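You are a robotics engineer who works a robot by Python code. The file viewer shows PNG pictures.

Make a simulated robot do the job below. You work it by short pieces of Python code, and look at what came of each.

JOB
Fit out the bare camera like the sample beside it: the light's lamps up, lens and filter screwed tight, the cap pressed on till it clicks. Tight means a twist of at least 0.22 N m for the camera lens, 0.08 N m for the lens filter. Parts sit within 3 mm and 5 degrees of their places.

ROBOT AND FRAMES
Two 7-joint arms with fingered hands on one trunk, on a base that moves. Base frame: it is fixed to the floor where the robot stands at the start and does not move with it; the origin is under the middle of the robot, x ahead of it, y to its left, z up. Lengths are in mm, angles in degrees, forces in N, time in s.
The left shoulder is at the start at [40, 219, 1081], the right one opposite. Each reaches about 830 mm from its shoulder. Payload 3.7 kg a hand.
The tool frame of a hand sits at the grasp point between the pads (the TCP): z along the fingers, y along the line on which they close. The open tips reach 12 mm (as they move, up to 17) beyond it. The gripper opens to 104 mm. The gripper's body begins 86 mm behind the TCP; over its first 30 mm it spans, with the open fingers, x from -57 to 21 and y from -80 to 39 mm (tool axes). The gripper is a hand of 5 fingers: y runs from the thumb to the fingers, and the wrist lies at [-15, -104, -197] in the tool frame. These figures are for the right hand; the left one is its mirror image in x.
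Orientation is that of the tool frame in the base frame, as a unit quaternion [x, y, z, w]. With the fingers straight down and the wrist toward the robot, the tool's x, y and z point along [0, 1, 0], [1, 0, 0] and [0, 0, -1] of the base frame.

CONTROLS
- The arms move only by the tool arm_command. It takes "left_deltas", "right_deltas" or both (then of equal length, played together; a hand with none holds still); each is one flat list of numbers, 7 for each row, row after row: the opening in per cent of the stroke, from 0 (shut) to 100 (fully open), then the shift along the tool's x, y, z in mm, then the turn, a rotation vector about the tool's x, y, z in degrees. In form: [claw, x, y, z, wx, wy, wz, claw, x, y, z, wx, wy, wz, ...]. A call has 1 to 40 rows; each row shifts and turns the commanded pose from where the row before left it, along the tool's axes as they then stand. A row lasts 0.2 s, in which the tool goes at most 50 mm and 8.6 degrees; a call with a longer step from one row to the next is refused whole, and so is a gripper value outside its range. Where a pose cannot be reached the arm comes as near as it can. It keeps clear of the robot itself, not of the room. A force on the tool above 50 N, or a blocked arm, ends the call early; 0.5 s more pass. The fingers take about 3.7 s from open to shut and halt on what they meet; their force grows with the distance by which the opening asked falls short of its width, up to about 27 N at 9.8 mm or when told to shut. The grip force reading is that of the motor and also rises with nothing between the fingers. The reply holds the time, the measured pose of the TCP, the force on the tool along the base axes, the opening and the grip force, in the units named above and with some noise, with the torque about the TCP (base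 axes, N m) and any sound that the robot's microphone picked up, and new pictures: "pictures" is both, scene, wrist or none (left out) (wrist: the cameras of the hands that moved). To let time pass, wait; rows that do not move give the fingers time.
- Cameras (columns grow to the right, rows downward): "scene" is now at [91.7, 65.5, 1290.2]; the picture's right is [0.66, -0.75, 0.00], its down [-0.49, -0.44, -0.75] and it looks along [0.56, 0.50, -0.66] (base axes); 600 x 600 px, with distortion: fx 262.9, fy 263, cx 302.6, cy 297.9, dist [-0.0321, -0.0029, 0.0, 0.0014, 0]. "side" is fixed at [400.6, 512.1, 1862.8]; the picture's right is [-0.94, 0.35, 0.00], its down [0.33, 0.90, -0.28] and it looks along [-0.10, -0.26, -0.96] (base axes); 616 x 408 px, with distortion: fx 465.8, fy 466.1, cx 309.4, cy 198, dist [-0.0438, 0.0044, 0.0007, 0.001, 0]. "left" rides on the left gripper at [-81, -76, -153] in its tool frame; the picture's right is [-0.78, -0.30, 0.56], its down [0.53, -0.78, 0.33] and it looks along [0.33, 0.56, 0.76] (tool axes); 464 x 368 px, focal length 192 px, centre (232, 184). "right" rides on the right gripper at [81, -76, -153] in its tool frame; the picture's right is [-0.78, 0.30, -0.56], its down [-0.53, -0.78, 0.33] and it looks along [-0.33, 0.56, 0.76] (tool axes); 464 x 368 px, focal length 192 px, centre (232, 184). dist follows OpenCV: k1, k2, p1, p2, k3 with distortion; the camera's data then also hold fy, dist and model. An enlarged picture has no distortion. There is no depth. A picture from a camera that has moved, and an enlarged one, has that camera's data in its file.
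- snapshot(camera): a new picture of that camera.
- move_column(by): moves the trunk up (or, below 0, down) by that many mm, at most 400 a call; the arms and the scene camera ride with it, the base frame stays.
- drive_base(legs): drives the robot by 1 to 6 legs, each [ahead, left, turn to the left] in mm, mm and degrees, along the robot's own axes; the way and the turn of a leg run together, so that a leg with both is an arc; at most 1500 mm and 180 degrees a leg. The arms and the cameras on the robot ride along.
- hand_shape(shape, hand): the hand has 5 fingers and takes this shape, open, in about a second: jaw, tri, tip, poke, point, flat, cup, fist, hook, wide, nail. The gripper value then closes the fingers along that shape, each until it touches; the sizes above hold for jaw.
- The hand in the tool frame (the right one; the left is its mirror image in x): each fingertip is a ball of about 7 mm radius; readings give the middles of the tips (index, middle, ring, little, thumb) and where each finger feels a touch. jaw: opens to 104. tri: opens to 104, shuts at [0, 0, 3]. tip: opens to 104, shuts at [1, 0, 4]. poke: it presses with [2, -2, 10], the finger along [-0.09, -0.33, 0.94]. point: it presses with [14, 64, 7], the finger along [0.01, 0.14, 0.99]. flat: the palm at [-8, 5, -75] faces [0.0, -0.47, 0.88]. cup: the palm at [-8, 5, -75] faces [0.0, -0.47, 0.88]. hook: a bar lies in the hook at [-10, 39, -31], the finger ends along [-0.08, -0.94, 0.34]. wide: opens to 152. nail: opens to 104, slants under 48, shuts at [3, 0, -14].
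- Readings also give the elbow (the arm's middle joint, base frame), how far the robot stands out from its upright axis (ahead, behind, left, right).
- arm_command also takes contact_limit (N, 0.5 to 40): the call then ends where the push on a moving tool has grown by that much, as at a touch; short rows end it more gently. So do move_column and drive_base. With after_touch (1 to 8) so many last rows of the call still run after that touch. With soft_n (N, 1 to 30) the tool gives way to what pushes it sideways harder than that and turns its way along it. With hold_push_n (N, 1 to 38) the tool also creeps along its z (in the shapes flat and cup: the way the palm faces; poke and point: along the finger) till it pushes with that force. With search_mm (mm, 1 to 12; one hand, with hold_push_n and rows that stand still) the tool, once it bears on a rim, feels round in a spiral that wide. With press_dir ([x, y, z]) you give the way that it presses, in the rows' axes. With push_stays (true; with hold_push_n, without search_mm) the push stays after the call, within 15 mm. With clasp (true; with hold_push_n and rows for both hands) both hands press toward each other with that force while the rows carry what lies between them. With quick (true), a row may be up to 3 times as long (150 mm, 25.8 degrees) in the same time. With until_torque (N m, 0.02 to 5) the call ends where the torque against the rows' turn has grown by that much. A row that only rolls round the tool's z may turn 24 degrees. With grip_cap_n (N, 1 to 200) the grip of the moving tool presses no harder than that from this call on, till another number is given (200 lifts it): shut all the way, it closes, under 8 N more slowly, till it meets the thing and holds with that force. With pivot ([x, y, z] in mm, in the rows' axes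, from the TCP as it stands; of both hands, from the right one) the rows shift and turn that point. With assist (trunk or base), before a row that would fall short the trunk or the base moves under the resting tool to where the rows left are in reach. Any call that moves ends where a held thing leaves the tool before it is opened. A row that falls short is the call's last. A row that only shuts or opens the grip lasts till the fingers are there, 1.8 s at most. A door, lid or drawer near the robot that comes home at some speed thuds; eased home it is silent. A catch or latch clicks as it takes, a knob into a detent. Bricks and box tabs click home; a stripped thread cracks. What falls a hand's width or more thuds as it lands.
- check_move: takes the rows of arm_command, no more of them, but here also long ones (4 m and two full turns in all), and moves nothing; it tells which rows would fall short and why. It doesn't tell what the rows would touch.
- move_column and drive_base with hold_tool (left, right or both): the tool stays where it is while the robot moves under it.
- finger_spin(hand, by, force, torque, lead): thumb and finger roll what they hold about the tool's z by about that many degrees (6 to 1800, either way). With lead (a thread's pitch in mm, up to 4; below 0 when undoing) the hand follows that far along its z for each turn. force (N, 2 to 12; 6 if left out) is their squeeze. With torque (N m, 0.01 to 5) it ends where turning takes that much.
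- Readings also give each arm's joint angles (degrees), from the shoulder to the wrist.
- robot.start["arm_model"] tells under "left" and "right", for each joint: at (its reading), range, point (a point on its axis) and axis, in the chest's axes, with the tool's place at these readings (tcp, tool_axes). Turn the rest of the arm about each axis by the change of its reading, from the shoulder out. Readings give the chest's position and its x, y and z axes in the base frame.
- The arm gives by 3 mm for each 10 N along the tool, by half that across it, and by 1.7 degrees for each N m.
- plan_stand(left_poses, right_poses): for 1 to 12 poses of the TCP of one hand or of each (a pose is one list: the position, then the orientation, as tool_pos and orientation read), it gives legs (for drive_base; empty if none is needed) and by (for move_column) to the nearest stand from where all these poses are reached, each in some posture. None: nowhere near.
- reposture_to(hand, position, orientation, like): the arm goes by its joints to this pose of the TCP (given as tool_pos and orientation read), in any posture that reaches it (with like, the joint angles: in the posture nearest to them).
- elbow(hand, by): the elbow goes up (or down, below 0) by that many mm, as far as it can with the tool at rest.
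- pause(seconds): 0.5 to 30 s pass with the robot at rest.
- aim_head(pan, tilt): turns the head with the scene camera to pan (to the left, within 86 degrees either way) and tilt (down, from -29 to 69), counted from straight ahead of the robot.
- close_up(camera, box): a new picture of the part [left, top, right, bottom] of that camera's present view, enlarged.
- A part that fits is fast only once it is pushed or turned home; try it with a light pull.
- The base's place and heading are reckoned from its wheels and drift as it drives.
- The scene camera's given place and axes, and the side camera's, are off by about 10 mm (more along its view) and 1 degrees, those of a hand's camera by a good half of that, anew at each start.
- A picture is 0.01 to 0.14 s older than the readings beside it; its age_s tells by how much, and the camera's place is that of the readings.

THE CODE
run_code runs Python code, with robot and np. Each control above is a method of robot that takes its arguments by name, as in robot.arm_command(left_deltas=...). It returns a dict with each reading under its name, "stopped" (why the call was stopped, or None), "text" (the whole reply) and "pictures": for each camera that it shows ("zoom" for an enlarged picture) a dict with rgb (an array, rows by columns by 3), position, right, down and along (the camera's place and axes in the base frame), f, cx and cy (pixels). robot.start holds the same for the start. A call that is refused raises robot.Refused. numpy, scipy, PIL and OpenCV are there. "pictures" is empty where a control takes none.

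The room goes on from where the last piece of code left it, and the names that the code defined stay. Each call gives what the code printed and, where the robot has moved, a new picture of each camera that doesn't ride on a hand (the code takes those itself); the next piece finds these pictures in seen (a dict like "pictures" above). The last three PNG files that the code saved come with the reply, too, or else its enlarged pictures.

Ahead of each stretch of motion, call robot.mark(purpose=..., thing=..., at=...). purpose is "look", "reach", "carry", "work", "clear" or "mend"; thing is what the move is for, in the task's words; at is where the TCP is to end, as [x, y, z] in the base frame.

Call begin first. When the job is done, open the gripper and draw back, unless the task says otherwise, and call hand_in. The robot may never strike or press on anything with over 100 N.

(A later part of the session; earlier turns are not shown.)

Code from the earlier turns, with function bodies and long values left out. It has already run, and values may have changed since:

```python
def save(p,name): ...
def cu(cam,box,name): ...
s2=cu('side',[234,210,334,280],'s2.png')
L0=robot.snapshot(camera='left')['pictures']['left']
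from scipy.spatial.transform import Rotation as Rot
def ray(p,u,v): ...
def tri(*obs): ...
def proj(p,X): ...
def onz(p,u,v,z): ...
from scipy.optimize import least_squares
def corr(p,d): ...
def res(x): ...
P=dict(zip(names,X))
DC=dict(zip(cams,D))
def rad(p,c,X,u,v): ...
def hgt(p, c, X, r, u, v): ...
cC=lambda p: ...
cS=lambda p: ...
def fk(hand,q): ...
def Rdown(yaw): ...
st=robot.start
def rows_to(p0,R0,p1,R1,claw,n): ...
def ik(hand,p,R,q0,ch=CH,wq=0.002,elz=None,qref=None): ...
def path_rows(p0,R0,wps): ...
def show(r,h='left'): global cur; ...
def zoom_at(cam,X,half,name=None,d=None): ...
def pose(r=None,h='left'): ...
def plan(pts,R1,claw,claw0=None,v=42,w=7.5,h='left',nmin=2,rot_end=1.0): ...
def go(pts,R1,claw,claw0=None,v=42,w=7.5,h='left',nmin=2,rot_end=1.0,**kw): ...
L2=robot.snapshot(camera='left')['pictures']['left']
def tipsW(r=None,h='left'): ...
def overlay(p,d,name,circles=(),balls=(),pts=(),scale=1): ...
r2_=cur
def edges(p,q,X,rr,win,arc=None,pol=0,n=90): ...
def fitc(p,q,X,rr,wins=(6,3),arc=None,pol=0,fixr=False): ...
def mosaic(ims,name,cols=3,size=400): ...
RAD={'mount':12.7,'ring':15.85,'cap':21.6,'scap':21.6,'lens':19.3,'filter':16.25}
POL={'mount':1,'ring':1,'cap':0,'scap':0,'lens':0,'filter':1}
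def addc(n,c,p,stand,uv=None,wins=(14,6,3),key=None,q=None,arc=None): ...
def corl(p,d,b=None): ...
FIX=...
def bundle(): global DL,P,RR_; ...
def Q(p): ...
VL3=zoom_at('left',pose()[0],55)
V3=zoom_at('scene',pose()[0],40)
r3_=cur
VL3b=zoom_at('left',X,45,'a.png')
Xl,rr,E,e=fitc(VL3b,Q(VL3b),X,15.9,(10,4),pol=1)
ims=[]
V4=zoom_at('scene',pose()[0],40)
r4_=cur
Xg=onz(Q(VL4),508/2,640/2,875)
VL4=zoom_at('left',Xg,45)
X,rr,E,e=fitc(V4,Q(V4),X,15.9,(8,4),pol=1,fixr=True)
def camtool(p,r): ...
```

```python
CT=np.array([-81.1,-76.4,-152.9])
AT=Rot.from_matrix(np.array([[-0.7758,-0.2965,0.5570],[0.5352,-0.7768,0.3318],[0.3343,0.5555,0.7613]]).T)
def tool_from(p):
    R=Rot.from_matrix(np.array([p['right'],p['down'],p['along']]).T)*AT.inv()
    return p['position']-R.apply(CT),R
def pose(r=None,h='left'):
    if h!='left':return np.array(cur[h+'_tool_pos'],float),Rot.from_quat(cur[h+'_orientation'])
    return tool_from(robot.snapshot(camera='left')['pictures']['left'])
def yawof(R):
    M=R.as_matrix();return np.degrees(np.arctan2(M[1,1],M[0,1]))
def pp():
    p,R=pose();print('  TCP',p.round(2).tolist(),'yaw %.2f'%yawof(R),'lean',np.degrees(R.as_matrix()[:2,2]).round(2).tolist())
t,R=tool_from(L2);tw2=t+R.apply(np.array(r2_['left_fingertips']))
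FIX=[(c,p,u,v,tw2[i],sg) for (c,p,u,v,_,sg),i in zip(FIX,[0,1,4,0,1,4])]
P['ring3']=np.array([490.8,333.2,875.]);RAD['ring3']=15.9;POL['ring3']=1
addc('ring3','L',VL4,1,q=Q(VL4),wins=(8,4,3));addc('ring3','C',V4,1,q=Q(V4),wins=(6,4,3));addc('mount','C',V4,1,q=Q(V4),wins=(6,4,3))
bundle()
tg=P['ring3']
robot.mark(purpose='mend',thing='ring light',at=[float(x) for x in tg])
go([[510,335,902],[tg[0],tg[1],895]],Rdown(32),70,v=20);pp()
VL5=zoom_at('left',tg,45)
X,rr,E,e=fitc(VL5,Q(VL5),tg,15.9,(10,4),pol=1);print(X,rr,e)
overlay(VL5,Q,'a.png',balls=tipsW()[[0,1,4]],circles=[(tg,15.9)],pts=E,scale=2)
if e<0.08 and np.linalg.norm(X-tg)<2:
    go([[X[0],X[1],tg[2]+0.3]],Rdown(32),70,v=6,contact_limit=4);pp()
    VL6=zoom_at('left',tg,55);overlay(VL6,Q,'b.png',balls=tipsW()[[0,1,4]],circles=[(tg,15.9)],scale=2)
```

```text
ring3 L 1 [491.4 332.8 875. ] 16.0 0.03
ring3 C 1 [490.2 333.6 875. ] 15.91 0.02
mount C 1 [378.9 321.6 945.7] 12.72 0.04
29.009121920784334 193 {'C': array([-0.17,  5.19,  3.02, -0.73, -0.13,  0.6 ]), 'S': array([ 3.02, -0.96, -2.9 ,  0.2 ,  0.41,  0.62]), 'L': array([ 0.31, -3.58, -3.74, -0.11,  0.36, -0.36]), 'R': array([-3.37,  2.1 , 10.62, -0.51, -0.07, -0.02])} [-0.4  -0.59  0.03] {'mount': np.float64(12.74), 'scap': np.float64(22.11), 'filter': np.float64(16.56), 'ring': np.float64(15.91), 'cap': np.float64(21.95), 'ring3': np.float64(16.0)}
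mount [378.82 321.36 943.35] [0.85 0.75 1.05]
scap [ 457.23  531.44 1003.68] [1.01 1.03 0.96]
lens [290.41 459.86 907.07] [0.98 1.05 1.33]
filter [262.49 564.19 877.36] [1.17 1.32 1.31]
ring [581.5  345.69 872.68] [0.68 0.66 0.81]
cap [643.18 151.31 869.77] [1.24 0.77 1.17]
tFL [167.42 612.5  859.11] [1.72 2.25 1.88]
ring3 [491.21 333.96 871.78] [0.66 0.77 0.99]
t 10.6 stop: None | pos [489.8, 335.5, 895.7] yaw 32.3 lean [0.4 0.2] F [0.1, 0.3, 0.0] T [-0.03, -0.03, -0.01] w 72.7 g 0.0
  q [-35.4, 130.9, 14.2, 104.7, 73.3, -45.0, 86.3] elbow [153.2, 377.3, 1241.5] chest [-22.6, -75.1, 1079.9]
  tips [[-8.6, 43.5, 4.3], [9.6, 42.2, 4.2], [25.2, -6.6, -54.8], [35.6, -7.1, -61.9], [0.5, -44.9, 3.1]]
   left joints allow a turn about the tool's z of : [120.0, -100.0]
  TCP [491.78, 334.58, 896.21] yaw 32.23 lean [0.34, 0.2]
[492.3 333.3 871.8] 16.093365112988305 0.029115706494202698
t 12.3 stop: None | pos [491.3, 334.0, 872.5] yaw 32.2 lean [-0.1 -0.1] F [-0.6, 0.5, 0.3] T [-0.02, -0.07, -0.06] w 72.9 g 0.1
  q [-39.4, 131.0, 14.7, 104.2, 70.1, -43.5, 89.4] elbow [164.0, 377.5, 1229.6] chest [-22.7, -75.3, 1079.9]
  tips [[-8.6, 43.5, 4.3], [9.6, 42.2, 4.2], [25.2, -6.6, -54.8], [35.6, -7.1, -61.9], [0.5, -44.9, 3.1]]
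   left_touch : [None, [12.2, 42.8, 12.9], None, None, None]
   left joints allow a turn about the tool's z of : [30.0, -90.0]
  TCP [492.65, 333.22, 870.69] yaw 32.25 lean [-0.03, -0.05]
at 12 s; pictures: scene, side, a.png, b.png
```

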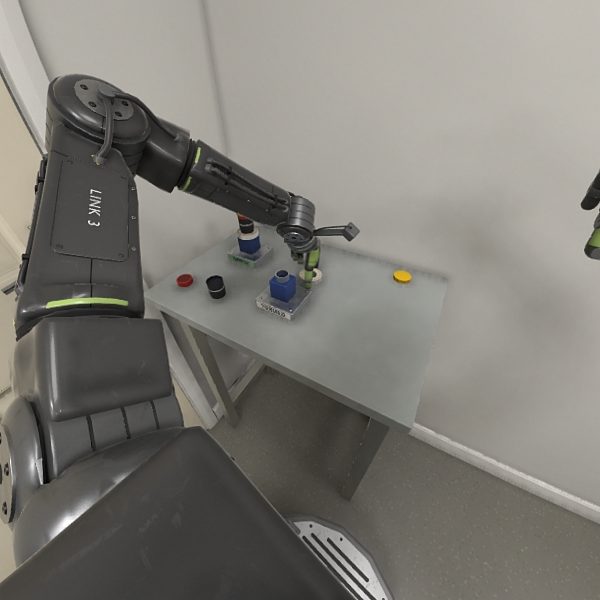

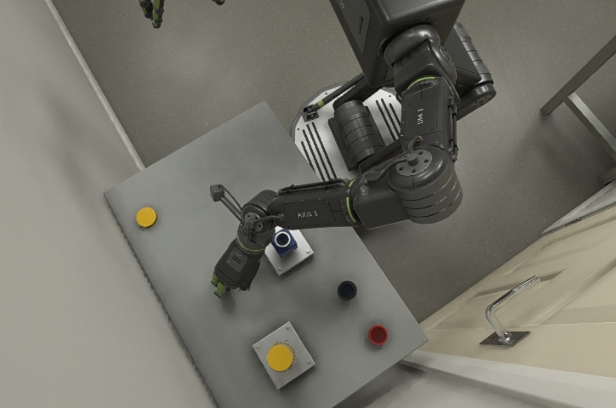

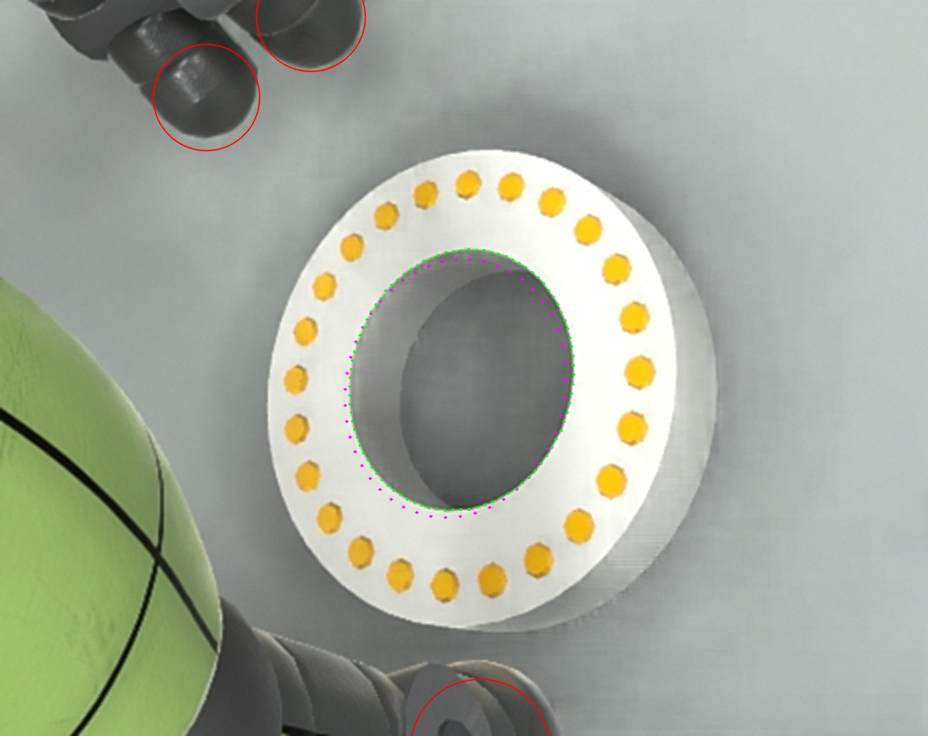

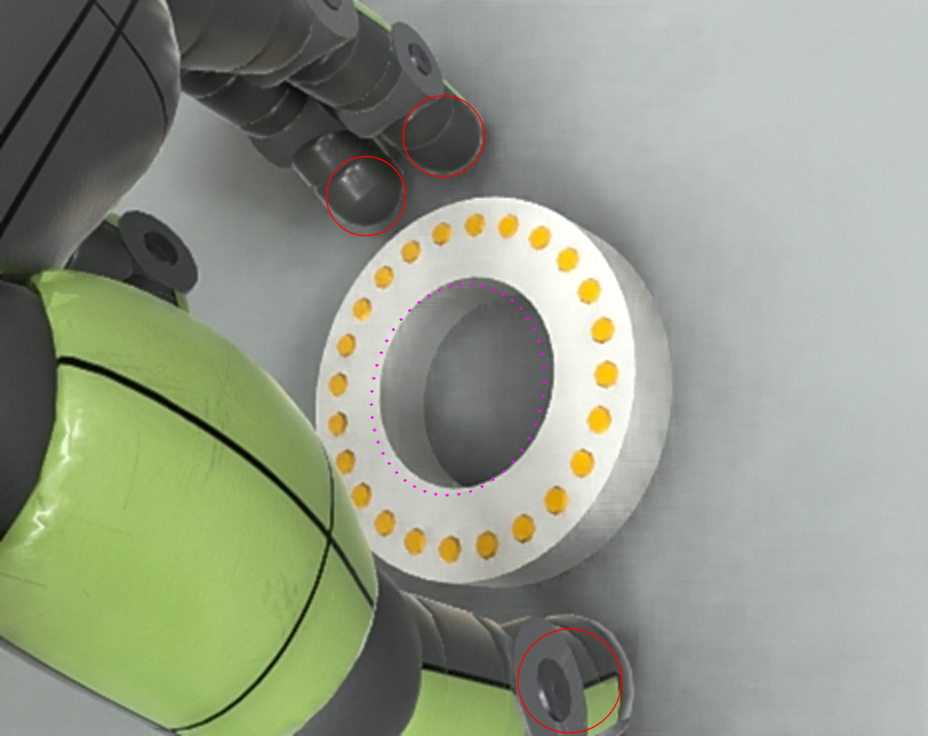

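```python
def cmd(rows,h='left',**kw):
    r=robot.arm_command(**{h+'_deltas':[float(x) for x in np.ravel(rows)]},**kw);show(r,h);pp();return r
robot.mark(purpose='reach',thing='ring light',at=[492.5,333.2,871.5])
r=cmd([[0,0,0,-0.8,0,0,0]]+[[0,0,0,0,0,0,0]]*4,grip_cap_n=14)
VL7=zoom_at('left',pose()[0],55);V7=zoom_at('scene',pose()[0],40)
overlay(VL7,Q,'a.png',balls=tipsW()[[0,1,4]],scale=2);overlay(V7,Q,'b.png',balls=tipsW()[[0,1,4]],scale=1.5);
```

```text
t 14.6 stop: None | pos [491.6, 334.3, 872.9] yaw 32.2 lean [-0.2 -0.1] F [0.1, 0.1, -0.7] T [0.02, -0.02, 0.0] w 48.6 g 13.9
  q [-39.4, 130.9, 14.7, 104.1, 70.3, -43.5, 89.2] elbow [162.2, 378.4, 1232.4] chest [-22.5, -75.1, 1079.9]
  tips [[-9.4, 30.9, 3.2], [8.6, 31.6, 4.5], [25.4, -5.6, -63.9], [36.7, -5.8, -70.6], [0.2, -34.6, 3.6]]
   left_mean force : [0.21, 0.25, 0.16]
   left_touch : [[-7.3, 27.3, 4.2], [8.8, 27.1, 3.8], None, None, [0.9, -28.9, 3.0]]
   left joints allow a turn about the tool's z of : [30.0, -90.0]
  TCP [490.98, 333.55, 872.88] yaw 32.23 lean [-0.11, -0.15]
at 15 s; pictures: scene, side, a.png, b.png
```

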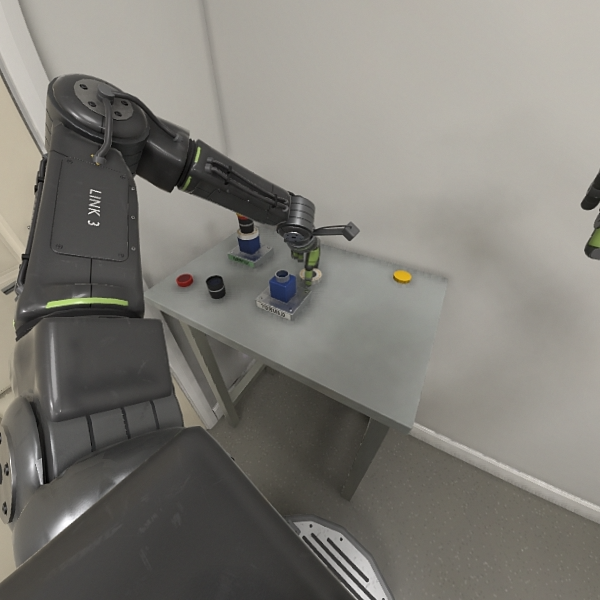

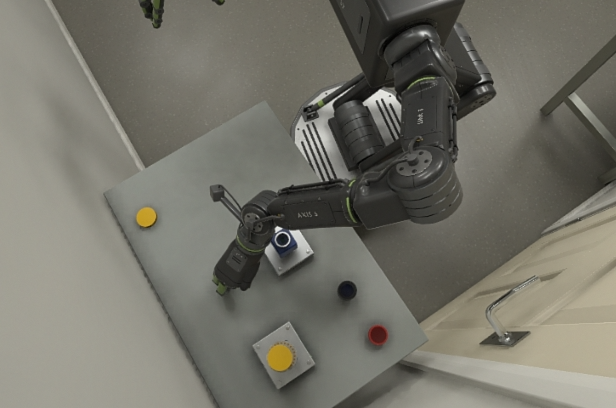

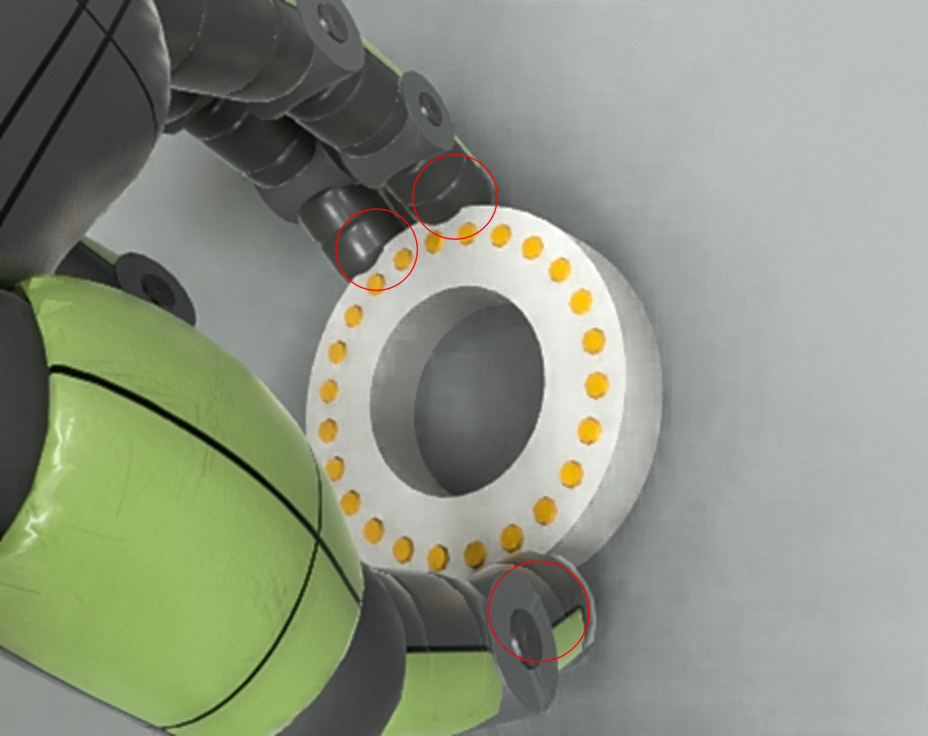

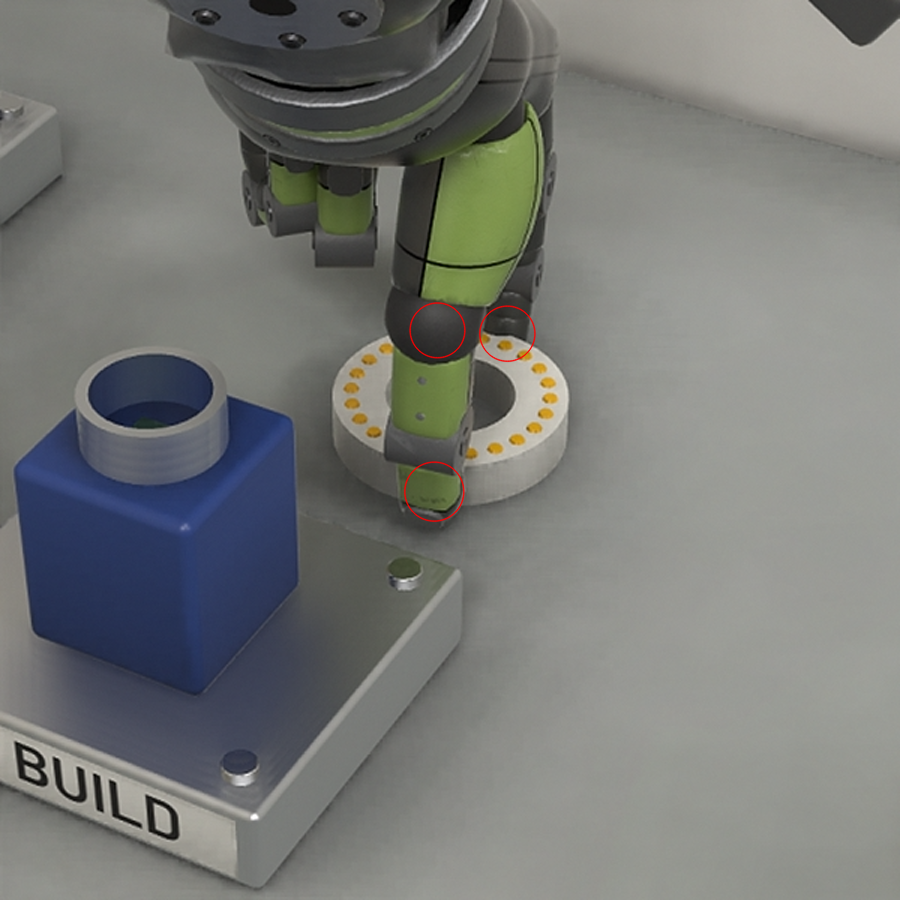

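```python
def meas():
    p1,R1=tool_from(robot.snapshot(camera='left')['pictures']['left'])
    p2,R2=np.array(cur['left_tool_pos']),Rot.from_quat(cur['left_orientation'])
    return (p1+p2)/2,Rot.concatenate([R1,R2]).mean()
CMD=[np.array([491.6,333.8,872.6]),Rdown(32.23)*Rot.from_rotvec([0,0,0])]
CMD[1]=Rot.concatenate([meas()[1],tool_from(VL6)[1]]).mean()
def pose(r=None,h='left'):return CMD[0].copy(),CMD[1]
def tipsW(r=None,h='left'):
    p,R=meas();return p+R.apply(np.array(cur['left_fingertips']))
def blend(a):
    p,R=meas();CMD[0]=CMD[0]+a*(p-CMD[0]);CMD[1]=Rot.from_rotvec(a*(R*CMD[1].inv()).as_rotvec())*CMD[1]
def pp():
    for nm,(p,R) in(('aim',pose()),('meas',meas())):print('  ',nm,p.round(1).tolist(),'yaw %.1f'%yawof(R),'lean',np.degrees(R.as_matrix()[:2,2]).round(2).tolist(),end='')
    print()
def cmd(rows,free=False,**kw):
    rows=np.array(rows,float).reshape(-1,7)
    r=robot.arm_command(left_deltas=[float(x) for x in rows.ravel()],**kw);show(r)
    pv=np.array(kw.get('pivot',[0,0,0]),float)
    for w in rows:
        c=CMD[0]+CMD[1].apply(pv+w[1:4]);CMD[1]=CMD[1]*Rot.from_rotvec(w[4:],degrees=True);CMD[0]=c-CMD[1].apply(pv)
    if r['stopped'] or 'hold_push_n' in kw or 'soft_n' in kw:
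        blend(1);F=np.array(r.get('left_mean force',r['left_contact_force']));CMD[0]-=F*[.15,.15,.3]
    pp()
    if free:blend(.35)
    return r
def go(pts,R1,claw,claw0=None,v=42,w=7.5,nmin=2,rot_end=1.0,free=True,**kw):
    rows=plan(pts,R1,claw,claw0,v,w,'left',nmin,rot_end)
    c=robot.check_move(left_deltas=rows)['text']
    if 'every row is in reach' not in c:
        print(c);raise Exception('not in reach')
    return cmd(rows,free=free,**kw)
def inhand(p,X):
    t,R=tool_from(p);return R.inv().apply(X-t)
def fit3(p,X,rad,wins=(10,4),pol=1,arc=None):
    # circle of known radius: the distance follows from its size
    q=Q(p);X,rr,E,e=fitc(p,q,X,rad,wins,pol=pol,fixr=True,arc=arc);X,rr,E,e=fitc(p,q,X,rad,(4,3),pol=pol,arc=arc)
    return q['position']+(X-q['position'])*rad/rr,X,rr,E,e
X3,X,rr,E,e=fit3(VL7,P['ring3'],16.0);print('ring in hand',inhand(VL7,X3),inhand(VL7,X),rr,e)
ringT=inhand(VL7,X)
M=P['mount']
robot.mark(purpose='carry',thing='ring light',at=[float(M[0]),float(M[1]),944.5])
R1=Rdown(12);tg=M-R1.apply([ringT[0],ringT[1],0])
go([[491.6,333.8,990],[430,328,995],[tg[0],tg[1],985],[tg[0],tg[1],966]],R1,0,v=35)
VL8=zoom_at('left',M+[0,0,12],42);V8=zoom_at('scene',M+[0,0,12],40)
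rw=pose()[0]+pose()[1].apply(ringT)
overlay(VL8,Q,'a.png',circles=[(M,12.74),(rw,16)],scale=2);overlay(V8,Q,'b.png',circles=[(M,12.74),(rw,16)],scale=1.5);
```

```text
ring in hand [ 0.3 -0.4  0. ] [0.9 0.1 1.1] 16.10873472948473 0.01571246688082084
t 16.7 stop: None | pos [379.7, 323.2, 965.8] yaw 11.6 lean [-0.1  0.2] F [-0.2, 0.2, 0.2] T [0.0, 0.02, 0.0] w 48.5 g 13.9
  q [12.3, 114.5, -9.8, 124.3, 83.3, -53.1, 51.0] elbow [8.4, 429.9, 1213.2] chest [-23.1, -77.2, 1080.3]
  tips [[-9.4, 30.9, 3.2], [8.6, 31.6, 4.5], [24.9, -5.6, -66.0], [36.5, -6.2, -70.2], [-1.3, -33.4, 4.0]]
   left_touch : [[-8.2, 26.5, 4.2], [8.3, 26.5, 4.5], None, None, [0.6, -28.9, 3.0]]
   left joints allow a turn about the tool's z of : [200.0, -150.0]
   aim [378.9, 320.5, 966.0] yaw 12.0 lean [0.0, -0.0]   meas [379.0, 323.4, 965.9] yaw 11.6 lean [-0.09, 0.24]
at 17 s; pictures: scene, side, a.png, b.png
```

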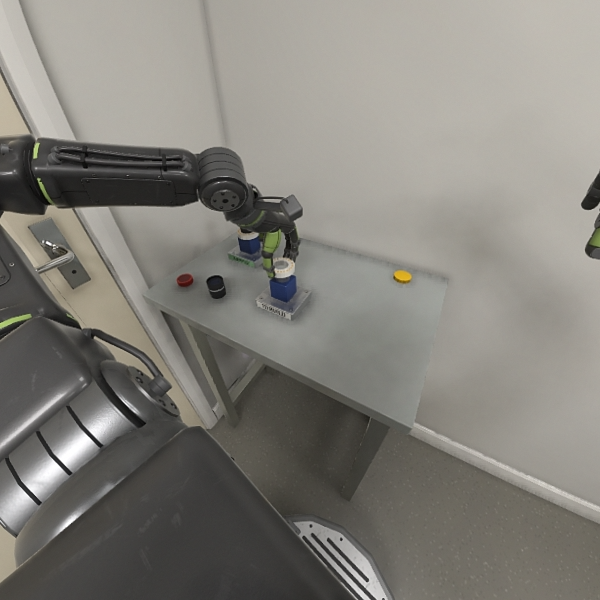

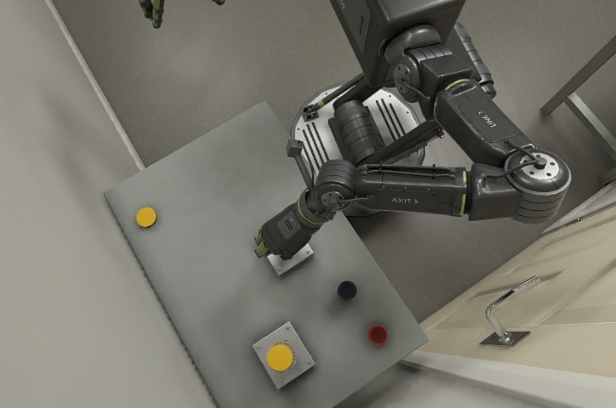

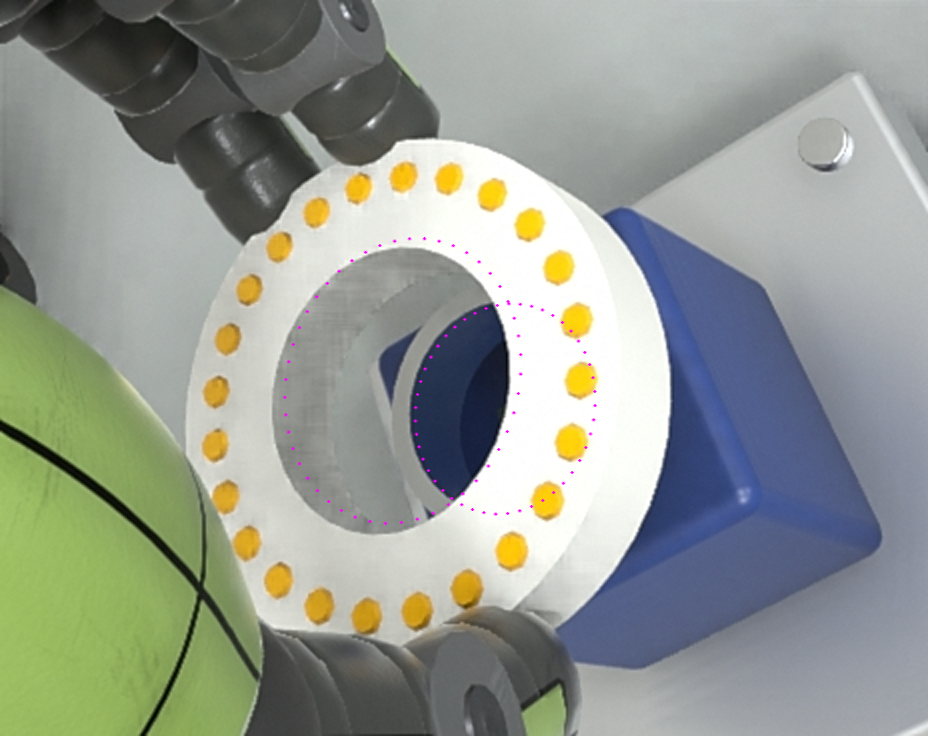

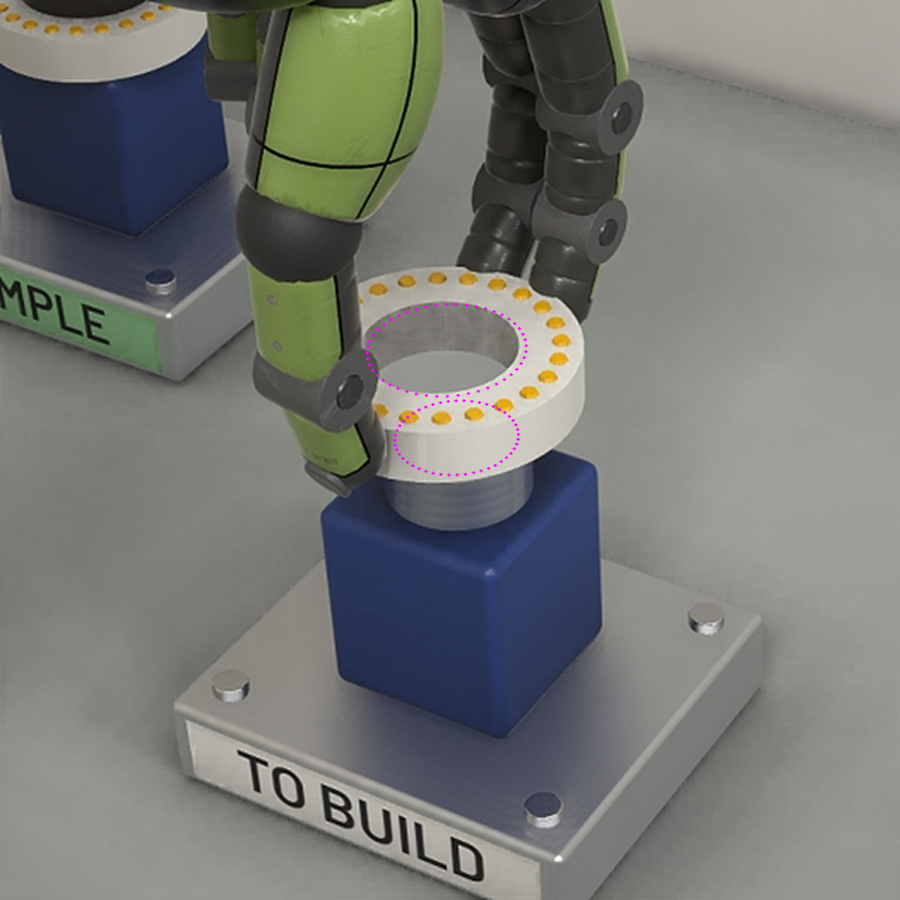

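```python
np.set_printoptions(precision=2)
X3,Xr,rr,E1,e=fit3(VL8,rw,16.0);print('L ring',X3,Xr,rr,e,inhand(VL8,X3))
Xm,rr,E2,e=fitc(VL8,Q(VL8),M,12.74,(6,3),pol=1,arc=[(115,245)],fixr=True);print('L mount',Xm,e)
Xc,rr,E3,e=fitc(V8,Q(V8),rw,15.92,(8,3),pol=1);print('C ring',Xc,rr,e)
Xb,rr,E4,e=fitc(V8,Q(V8),M-[0,0,12],15.5,(6,3),pol=-1,arc=[(-85,85)],fixr=True);print('C collar base',Xb,e)
Xb0,rr,_,e=fitc(V7,Q(V7),M-[0,0,12],15.5,(6,3),pol=-1,arc=[(-85,85)],fixr=True);print('C collar base before',Xb0,e)
Xm0,rr,_,e=fitc(V7,Q(V7),M,12.74,(6,3),pol=1);print('C mount before',Xm0,rr,e)
print('outer',fitc(V7,Q(V7),M,15.5,(4,3),pol=-1)[:2],fitc(s2,corl(s2,DL['S']),M,15.5,(4,3),pol=-1)[:2])
qL=Q(VL8);qL['position']=qL['position']+M-Xm;qC=Q(V8);qC['position']=qC['position']+(M-Xm0)+(Xb0-Xb)
print(tri((qL,*proj(Q(VL8),Xr)[0]),(qC,*proj(Q(V8),Xc)[0])),M)
print('bolt',onz(Q(VL8),823/2,142/2,P['bC'][2]),P['bC'])
overlay(VL8,Q,'a.png',pts=np.r_[E1,E2],scale=2);
```

```text
L ring [377.62 323.11 966.46] [378.21 324.12 964.86] 16.164573729818493 0.05899789274236156 [-0.25 -0.78 -0.52]
L mount [379.35 322.1  943.35] 0.012424308959188224
C ring [378.52 324.18 964.86] 16.056333758710117 0.09227854457408746
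C collar base [378.53 321.25 931.35] 0.009627767974027535
C collar base before [378.59 321.48 931.35] 0.04921109218572184
C mount before [378.69 321.58 943.35] 12.714770342215548 0.04770279221802376
outer (array([378.71, 321.52, 943.35]), np.float64(15.468174149884499)) (array([378.89, 321.54, 943.35]), np.float64(15.522503794846845))
(array([377. , 322.3, 966.6]), [0.0, 0.0]) [378.82 321.36 943.35]
bolt [421.68 290.24 884.98] [421.03 289.4  884.98]
at 17 s; pictures: a.png
```

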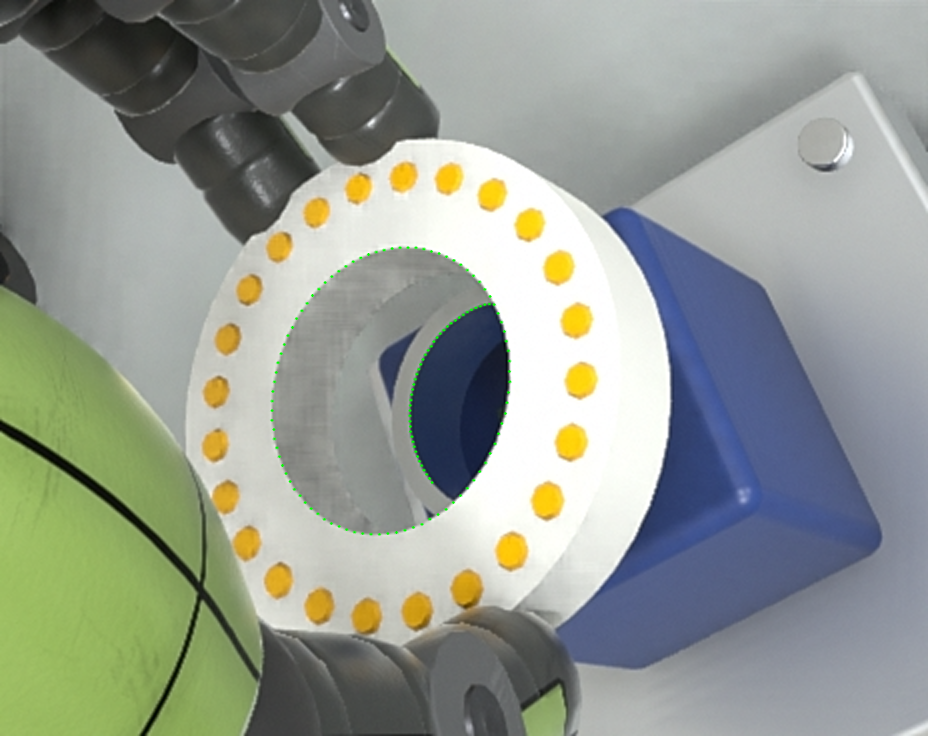

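```python
def fit5(views,X,rad,fixr=True):
    Rs=[[ray(q,u,v) for u,v in E] for q,E in views]
    O=np.array([o for r in Rs for o,d in r]);Dd=np.array([d for r in Rs for o,d in r])
    def f(x):
        n=np.array([np.radians(x[3]),np.radians(x[4]),1]);t=((x[:3]-O)@n)/(Dd@n)
        return np.r_[np.linalg.norm(O+Dd*t[:,None]-x[:3],axis=1)-(rad if fixr else x[5]),1e-3*(x[5]-rad)]
    s=least_squares(f,np.r_[X,0,0,rad],loss='cauchy',f_scale=.1);return s.x,float(np.median(np.abs(s.fun)))
print(fit5([(qL,E1)],X3,16.0));print(fit5([(qC,E3)],X3,15.92));print(fit5([(qL,E1),(qC,E3)],X3,16.0,False))
print('on table',fit5([(Q(VL7),fit3(VL7,P['ring3'],16.0)[3])],P['ring3'],16.0))
```

```text
(array([377.11, 322.35, 966.47,   0.6 ,  -0.36,  16.  ]), 0.01625405376540101)
(array([376.07, 321.26, 967.61,   0.51,  -0.33,  15.92]), 0.031214291777518)
(array([377.03, 322.26, 966.64,   0.53,  -0.33,  15.97]), 0.029088227237355824)
on table (array([490.48, 333.52, 872.96,   0.4 ,   0.05,  16.  ]), 0.023845245335220255)
at 17 s; pictures: none, as the robot has not moved
```

```python
def rel(d,claw,n=2,rot=None,**kw):
    R=CMD[1];dt=R.inv().apply(np.array(d,float))/n;w=np.zeros(3) if rot is None else R.inv().apply(np.array(rot,float))/n
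    return cmd([[claw,*dt,*w]]*n,**kw)
ringT=inhand(VL8,X3)
def ring_off():
    p=zoom_at('left',M+[0,0,8],42);t,R=tool_from(p)
    X3,Xr,rr,E1,e=fit3(p,t+R.apply(ringT),16.0)
    Xm,rr,E2,e2=fitc(p,Q(p),M,12.74,(7,3),pol=1,arc=[(100,260)],fixr=True)
    overlay(p,Q,'a.png',pts=np.r_[E1,E2],scale=2);print('ring-mount',X3-Xm,e,e2,'mount',Xm,'in hand',inhand(p,X3))
    return X3-Xm
rel([1.75,-0.95,-8],0,3)
d=ring_off()
if np.linalg.norm(d[:2])<2.5:
    R=CMD[1].inv()
    rows=[[0,*R.apply([-d[0],-d[1],-1]),0,0,0]]+[[0,*R.apply([0,0,-(d[2]-0.2)/6]),0,0,0]]*6
    cmd(rows,contact_limit=4);d=ring_off()
V9=zoom_at('scene',M+[0,0,5],40,'b.png')
```

```text
t 17.9 stop: None | pos [381.0, 321.5, 957.8] yaw 11.6 lean [-0.09  0.07] F [-1.1, 0.4, -1.1] T [-0.04, 0.02, 0.01] w 48.5 g 14.1
  q [10.8, 113.7, -9.6, 124.6, 81.5, -52.7, 52.4] elbow [12.7, 431.5, 1207.5] chest [-23.3, -77.2, 1080.3]
  tips [[-9.4, 30.9, 3.2], [8.6, 31.6, 4.5], [24.9, -5.6, -66.0], [36.5, -6.2, -70.2], [-1.3, -33.4, 4.0]]
   left_touch : [[-7.4, 27.1, 4.1], [8.1, 26.8, 3.9], None, None, [0.8, -28.8, 3.1]]
   left joints allow a turn about the tool's z of : [200.0, -150.0]
   aim [380.7, 320.5, 958.0] yaw 11.9 lean [-0.03, 0.08]   meas [380.7, 321.1, 958.2] yaw 11.6 lean [-0.08, 0.01]
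ring-mount [-0.47 -0.33 15.46] 0.05148777652578218 0.008867703396505888 mount [380.18 320.81 943.35] in hand [-0.13 -0.66 -0.26]
t 20.0 stop: None | pos [381.8, 321.8, 942.9] yaw 11.6 lean [0. 0.] F [-0.3, 1.3, 1.5] T [0.04, 0.01, -0.01] w 48.5 g 13.9
  q [9.8, 112.4, -10.8, 125.3, 77.9, -51.7, 54.5] elbow [14.2, 435.4, 1200.7] chest [-23.3, -77.1, 1080.3]
  tips [[-9.4, 30.9, 3.2], [8.1, 31.0, 4.0], [24.9, -5.6, -66.0], [36.5, -6.2, -70.2], [-0.2, -35.1, 3.3]]
   left_touch : [[-6.8, 27.8, 3.3], [7.3, 27.5, 3.3], None, None, [0.1, -30.5, 3.1]]
   left joints allow a turn about the tool's z of : [200.0, -140.0]
   aim [381.2, 320.9, 941.7] yaw 11.9 lean [-0.03, 0.08]   meas [381.5, 320.7, 942.2] yaw 11.6 lean [-0.02, 0.01]
ring-mount [ 1.85 -2.54 -0.74] 0.07168653678427006 0.1349914367418812 mount [378.11 321.74 943.35] in hand [-0.16 -1.24 -1.12]
at 20 s; pictures: scene, side, a.png, b.png
```

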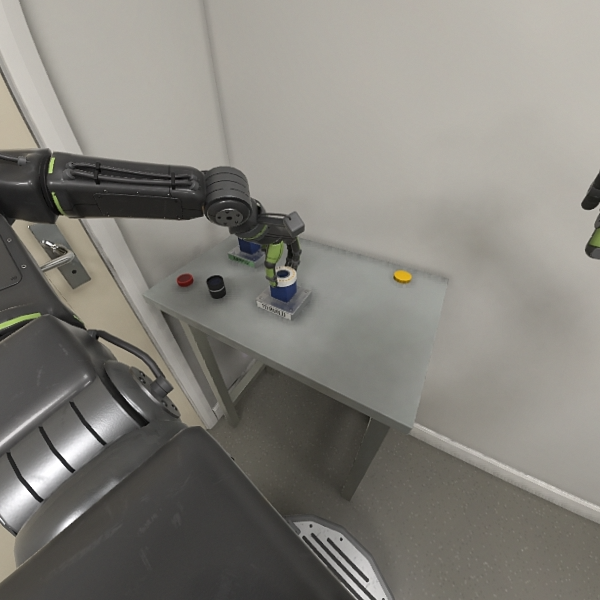

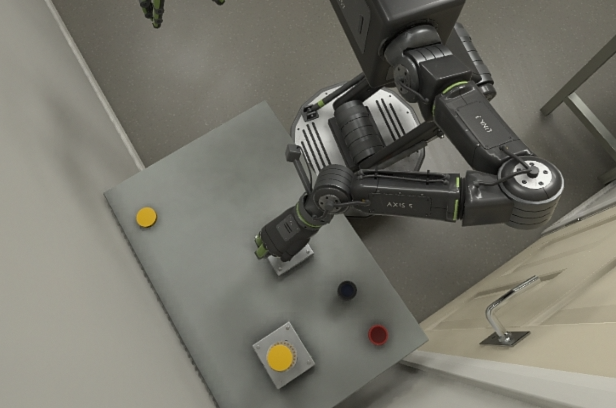

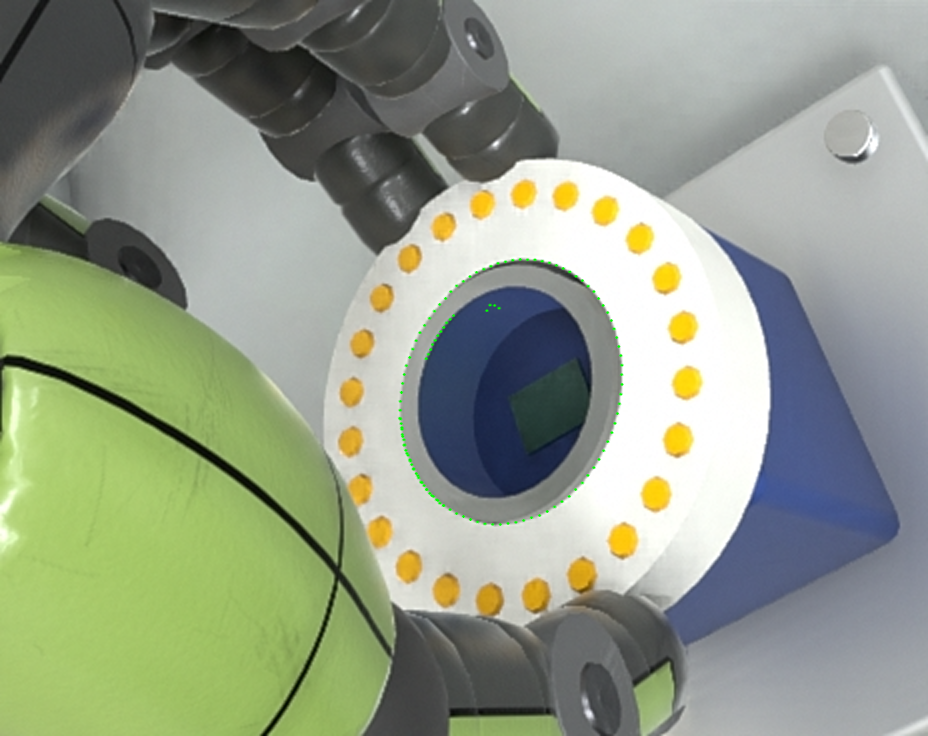

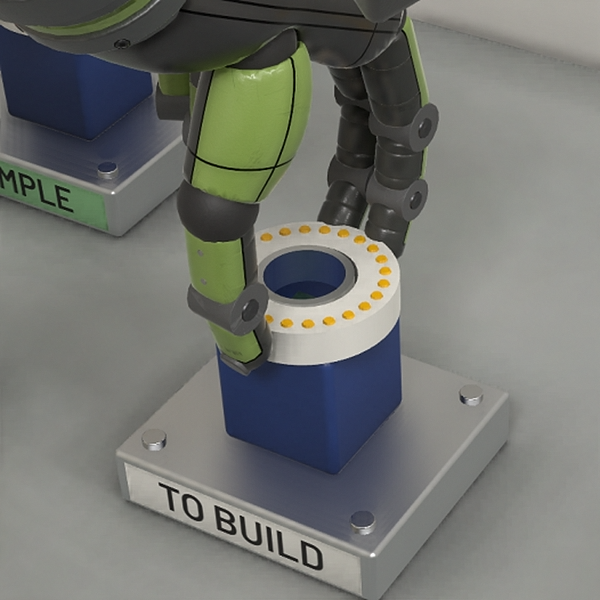

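```python
VL9=zoom_at('left',M,45)
addc('mount','L',VL9,1,q=Q(VL9),wins=(12,5,3));
robot.mark(purpose='clear',thing='ring light',at=[381,321,975])
cmd([[62,0,0,0,0,0,0]])
VL9b=zoom_at('left',M,45)
addc('mount','L',VL9b,1,q=Q(VL9b),wins=(12,5,3));
Ln=P['lens']
robot.mark(purpose='reach',thing='camera lens',at=[float(Ln[0]),float(Ln[1]),888])
go([[381,321,1010],[360,350,990],[Ln[0],Ln[1],1000],[Ln[0],Ln[1],935]],Rdown(55),62,v=38)
VL10=zoom_at('left',Ln-[0,0,10],45);V10=zoom_at('scene',Ln,40)
overlay(VL10,Q,'a.png',circles=[(Ln,19.4)],scale=2);overlay(V10,Q,'b.png',circles=[(Ln,19.4)],balls=tipsW()[[0,1,4]],scale=1.5)
L10=robot.snapshot(camera='left')['pictures']['left'];save(L10,'c.png')
```

```text
mount L 1 [379.71 319.49 943.35] 12.68 0.03
t 21.3 stop: None | pos [381.7, 321.8, 942.5] yaw 11.6 lean [-0.09  0.07] F [-0.2, -0.2, 0.1] T [-0.01, 0.01, 0.01] w 65.4 g 0.1
  q [9.7, 112.4, -10.8, 125.3, 77.9, -51.8, 54.4] elbow [14.2, 435.4, 1200.7] chest [-23.2, -77.2, 1080.3]
  tips [[-8.5, 39.0, 3.8], [9.3, 40.4, 3.9], [24.7, -6.2, -58.3], [36.8, -7.4, -64.7], [-0.5, -40.4, 1.7]]
   left_mean force : [0.18, 0.47, 0.12]
   left joints allow a turn about the tool's z of : [200.0, -140.0]
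   aim [381.2, 320.9, 941.7] yaw 11.9 lean [-0.03, 0.08]   meas [381.4, 320.7, 941.8] yaw 11.6 lean [-0.11, 0.05]
mount L 1 [379.75 319.5  943.35] 12.68 0.02
t 23.3 stop: None | pos [290.7, 460.8, 935.3] yaw 54.8 lean [-0.18 -0.18] F [0.6, 0.3, 0.2] T [-0.05, -0.02, 0.01] w 65.4 g 0.0
  q [30.1, 124.7, -42.3, 124.7, 71.9, -57.7, 83.1] elbow [-56.0, 405.9, 1234.9] chest [-23.2, -75.1, 1081.6]
  tips [[-8.5, 39.0, 3.8], [9.3, 40.4, 3.9], [25.6, -6.9, -55.7], [36.2, -8.8, -62.2], [-0.5, -40.4, 1.7]]
   left joints allow a turn about the tool's z of : [150.0, -150.0]
   aim [290.4, 459.9, 935.0] yaw 55.0 lean [0.0, -0.0]   meas [290.5, 460.3, 934.7] yaw 54.9 lean [-0.22, -0.22]
at 23 s; pictures: scene, side, a.png, b.png, c.png
```

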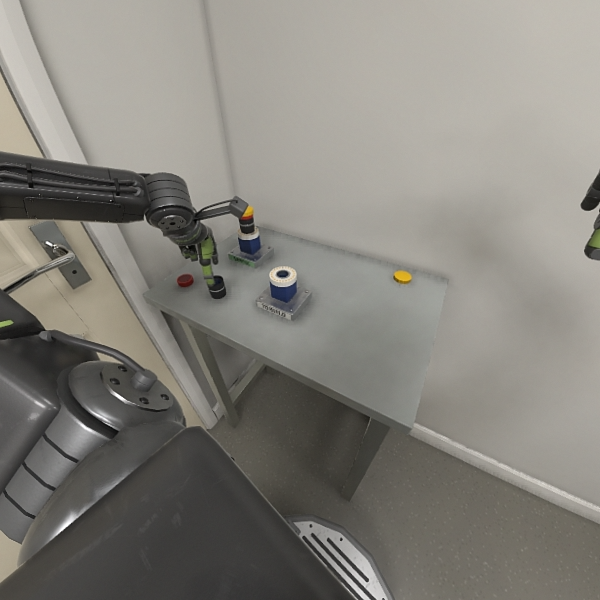

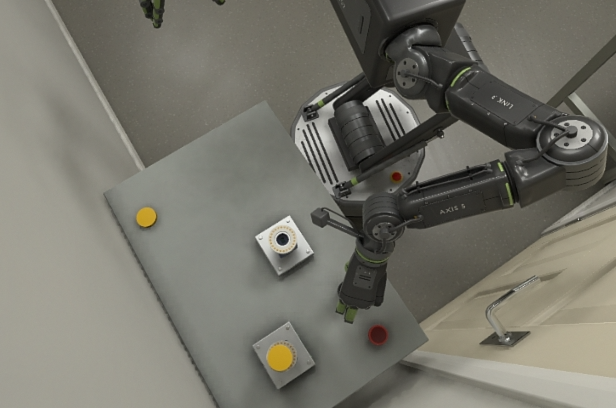

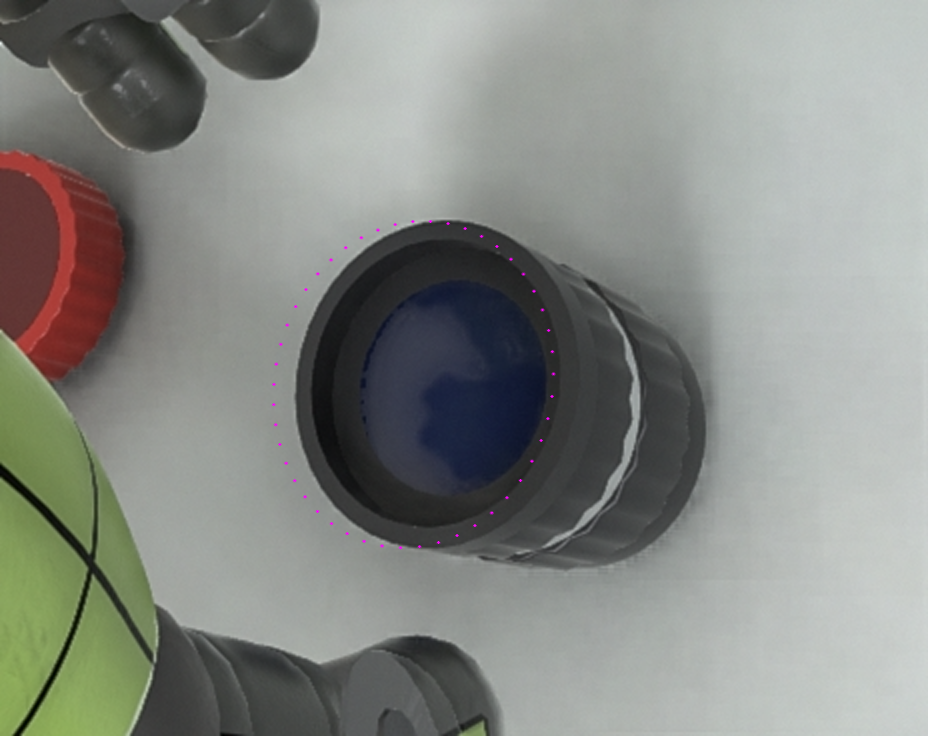

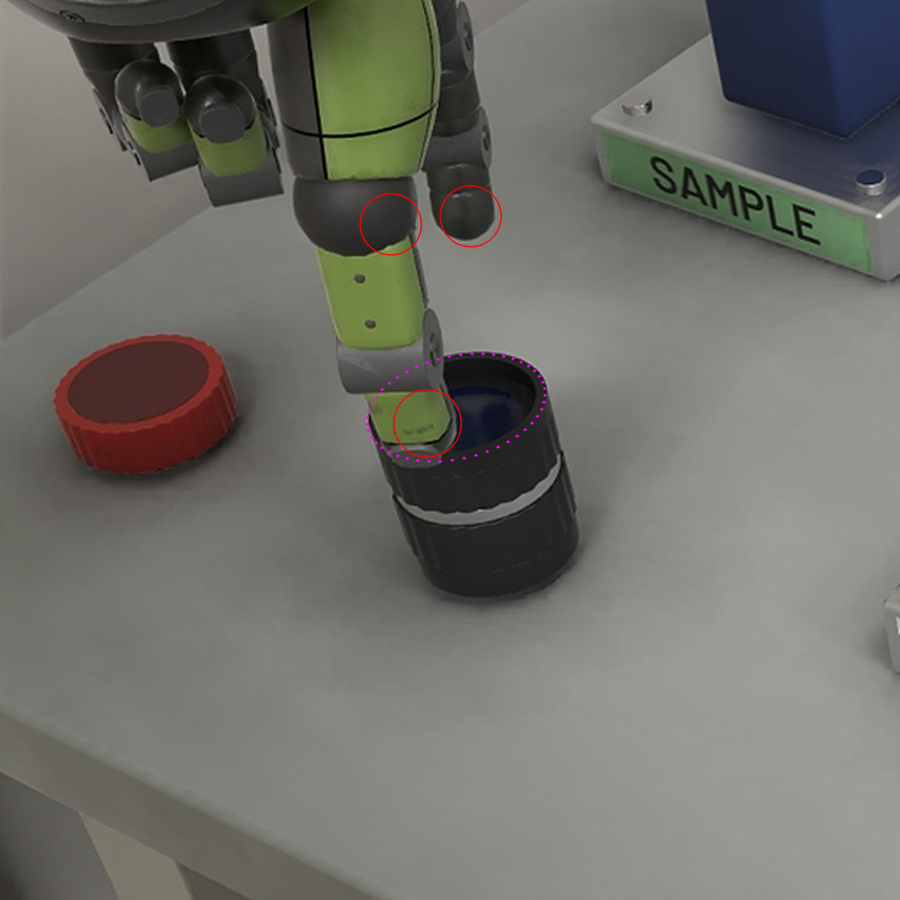

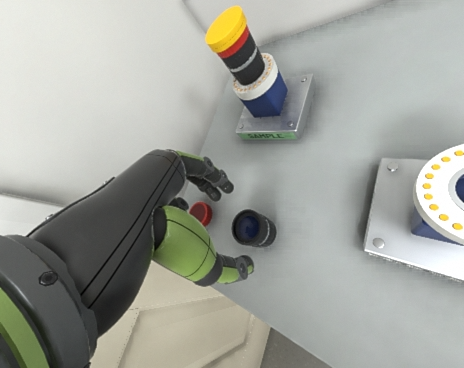

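```python
r10_=cur
Wa=zoom_at('left',P['scap']-[0,0,30],50,'a.png');Wb=zoom_at('left',(P['sA']+P['sB']+P['sC'])/3,60,'b.png');Wc=zoom_at('left',(P['bA']+P['bD'])/2,50,'c.png')
Wf=zoom_at('left',P['filter'],40)
for n,p in(('sA',Wb),('sB',Wb),('sC',Wb),('bA',Wc),('bD',Wc),('scap',Wa)):print(n,proj(Q(p),P[n]))
Vm10=zoom_at('scene',M,40);Sm10=zoom_at('side',M,40)
```

```text
sA [[ 75.37 265.97]]
sB [[281.94 256.48]]
sC [[340.99  65.72]]
bA [[189.67 319.11]]
bD [[235.37  82.69]]
scap [[164.03  99.71]]
at 23 s; pictures: a.png, b.png, c.png
```

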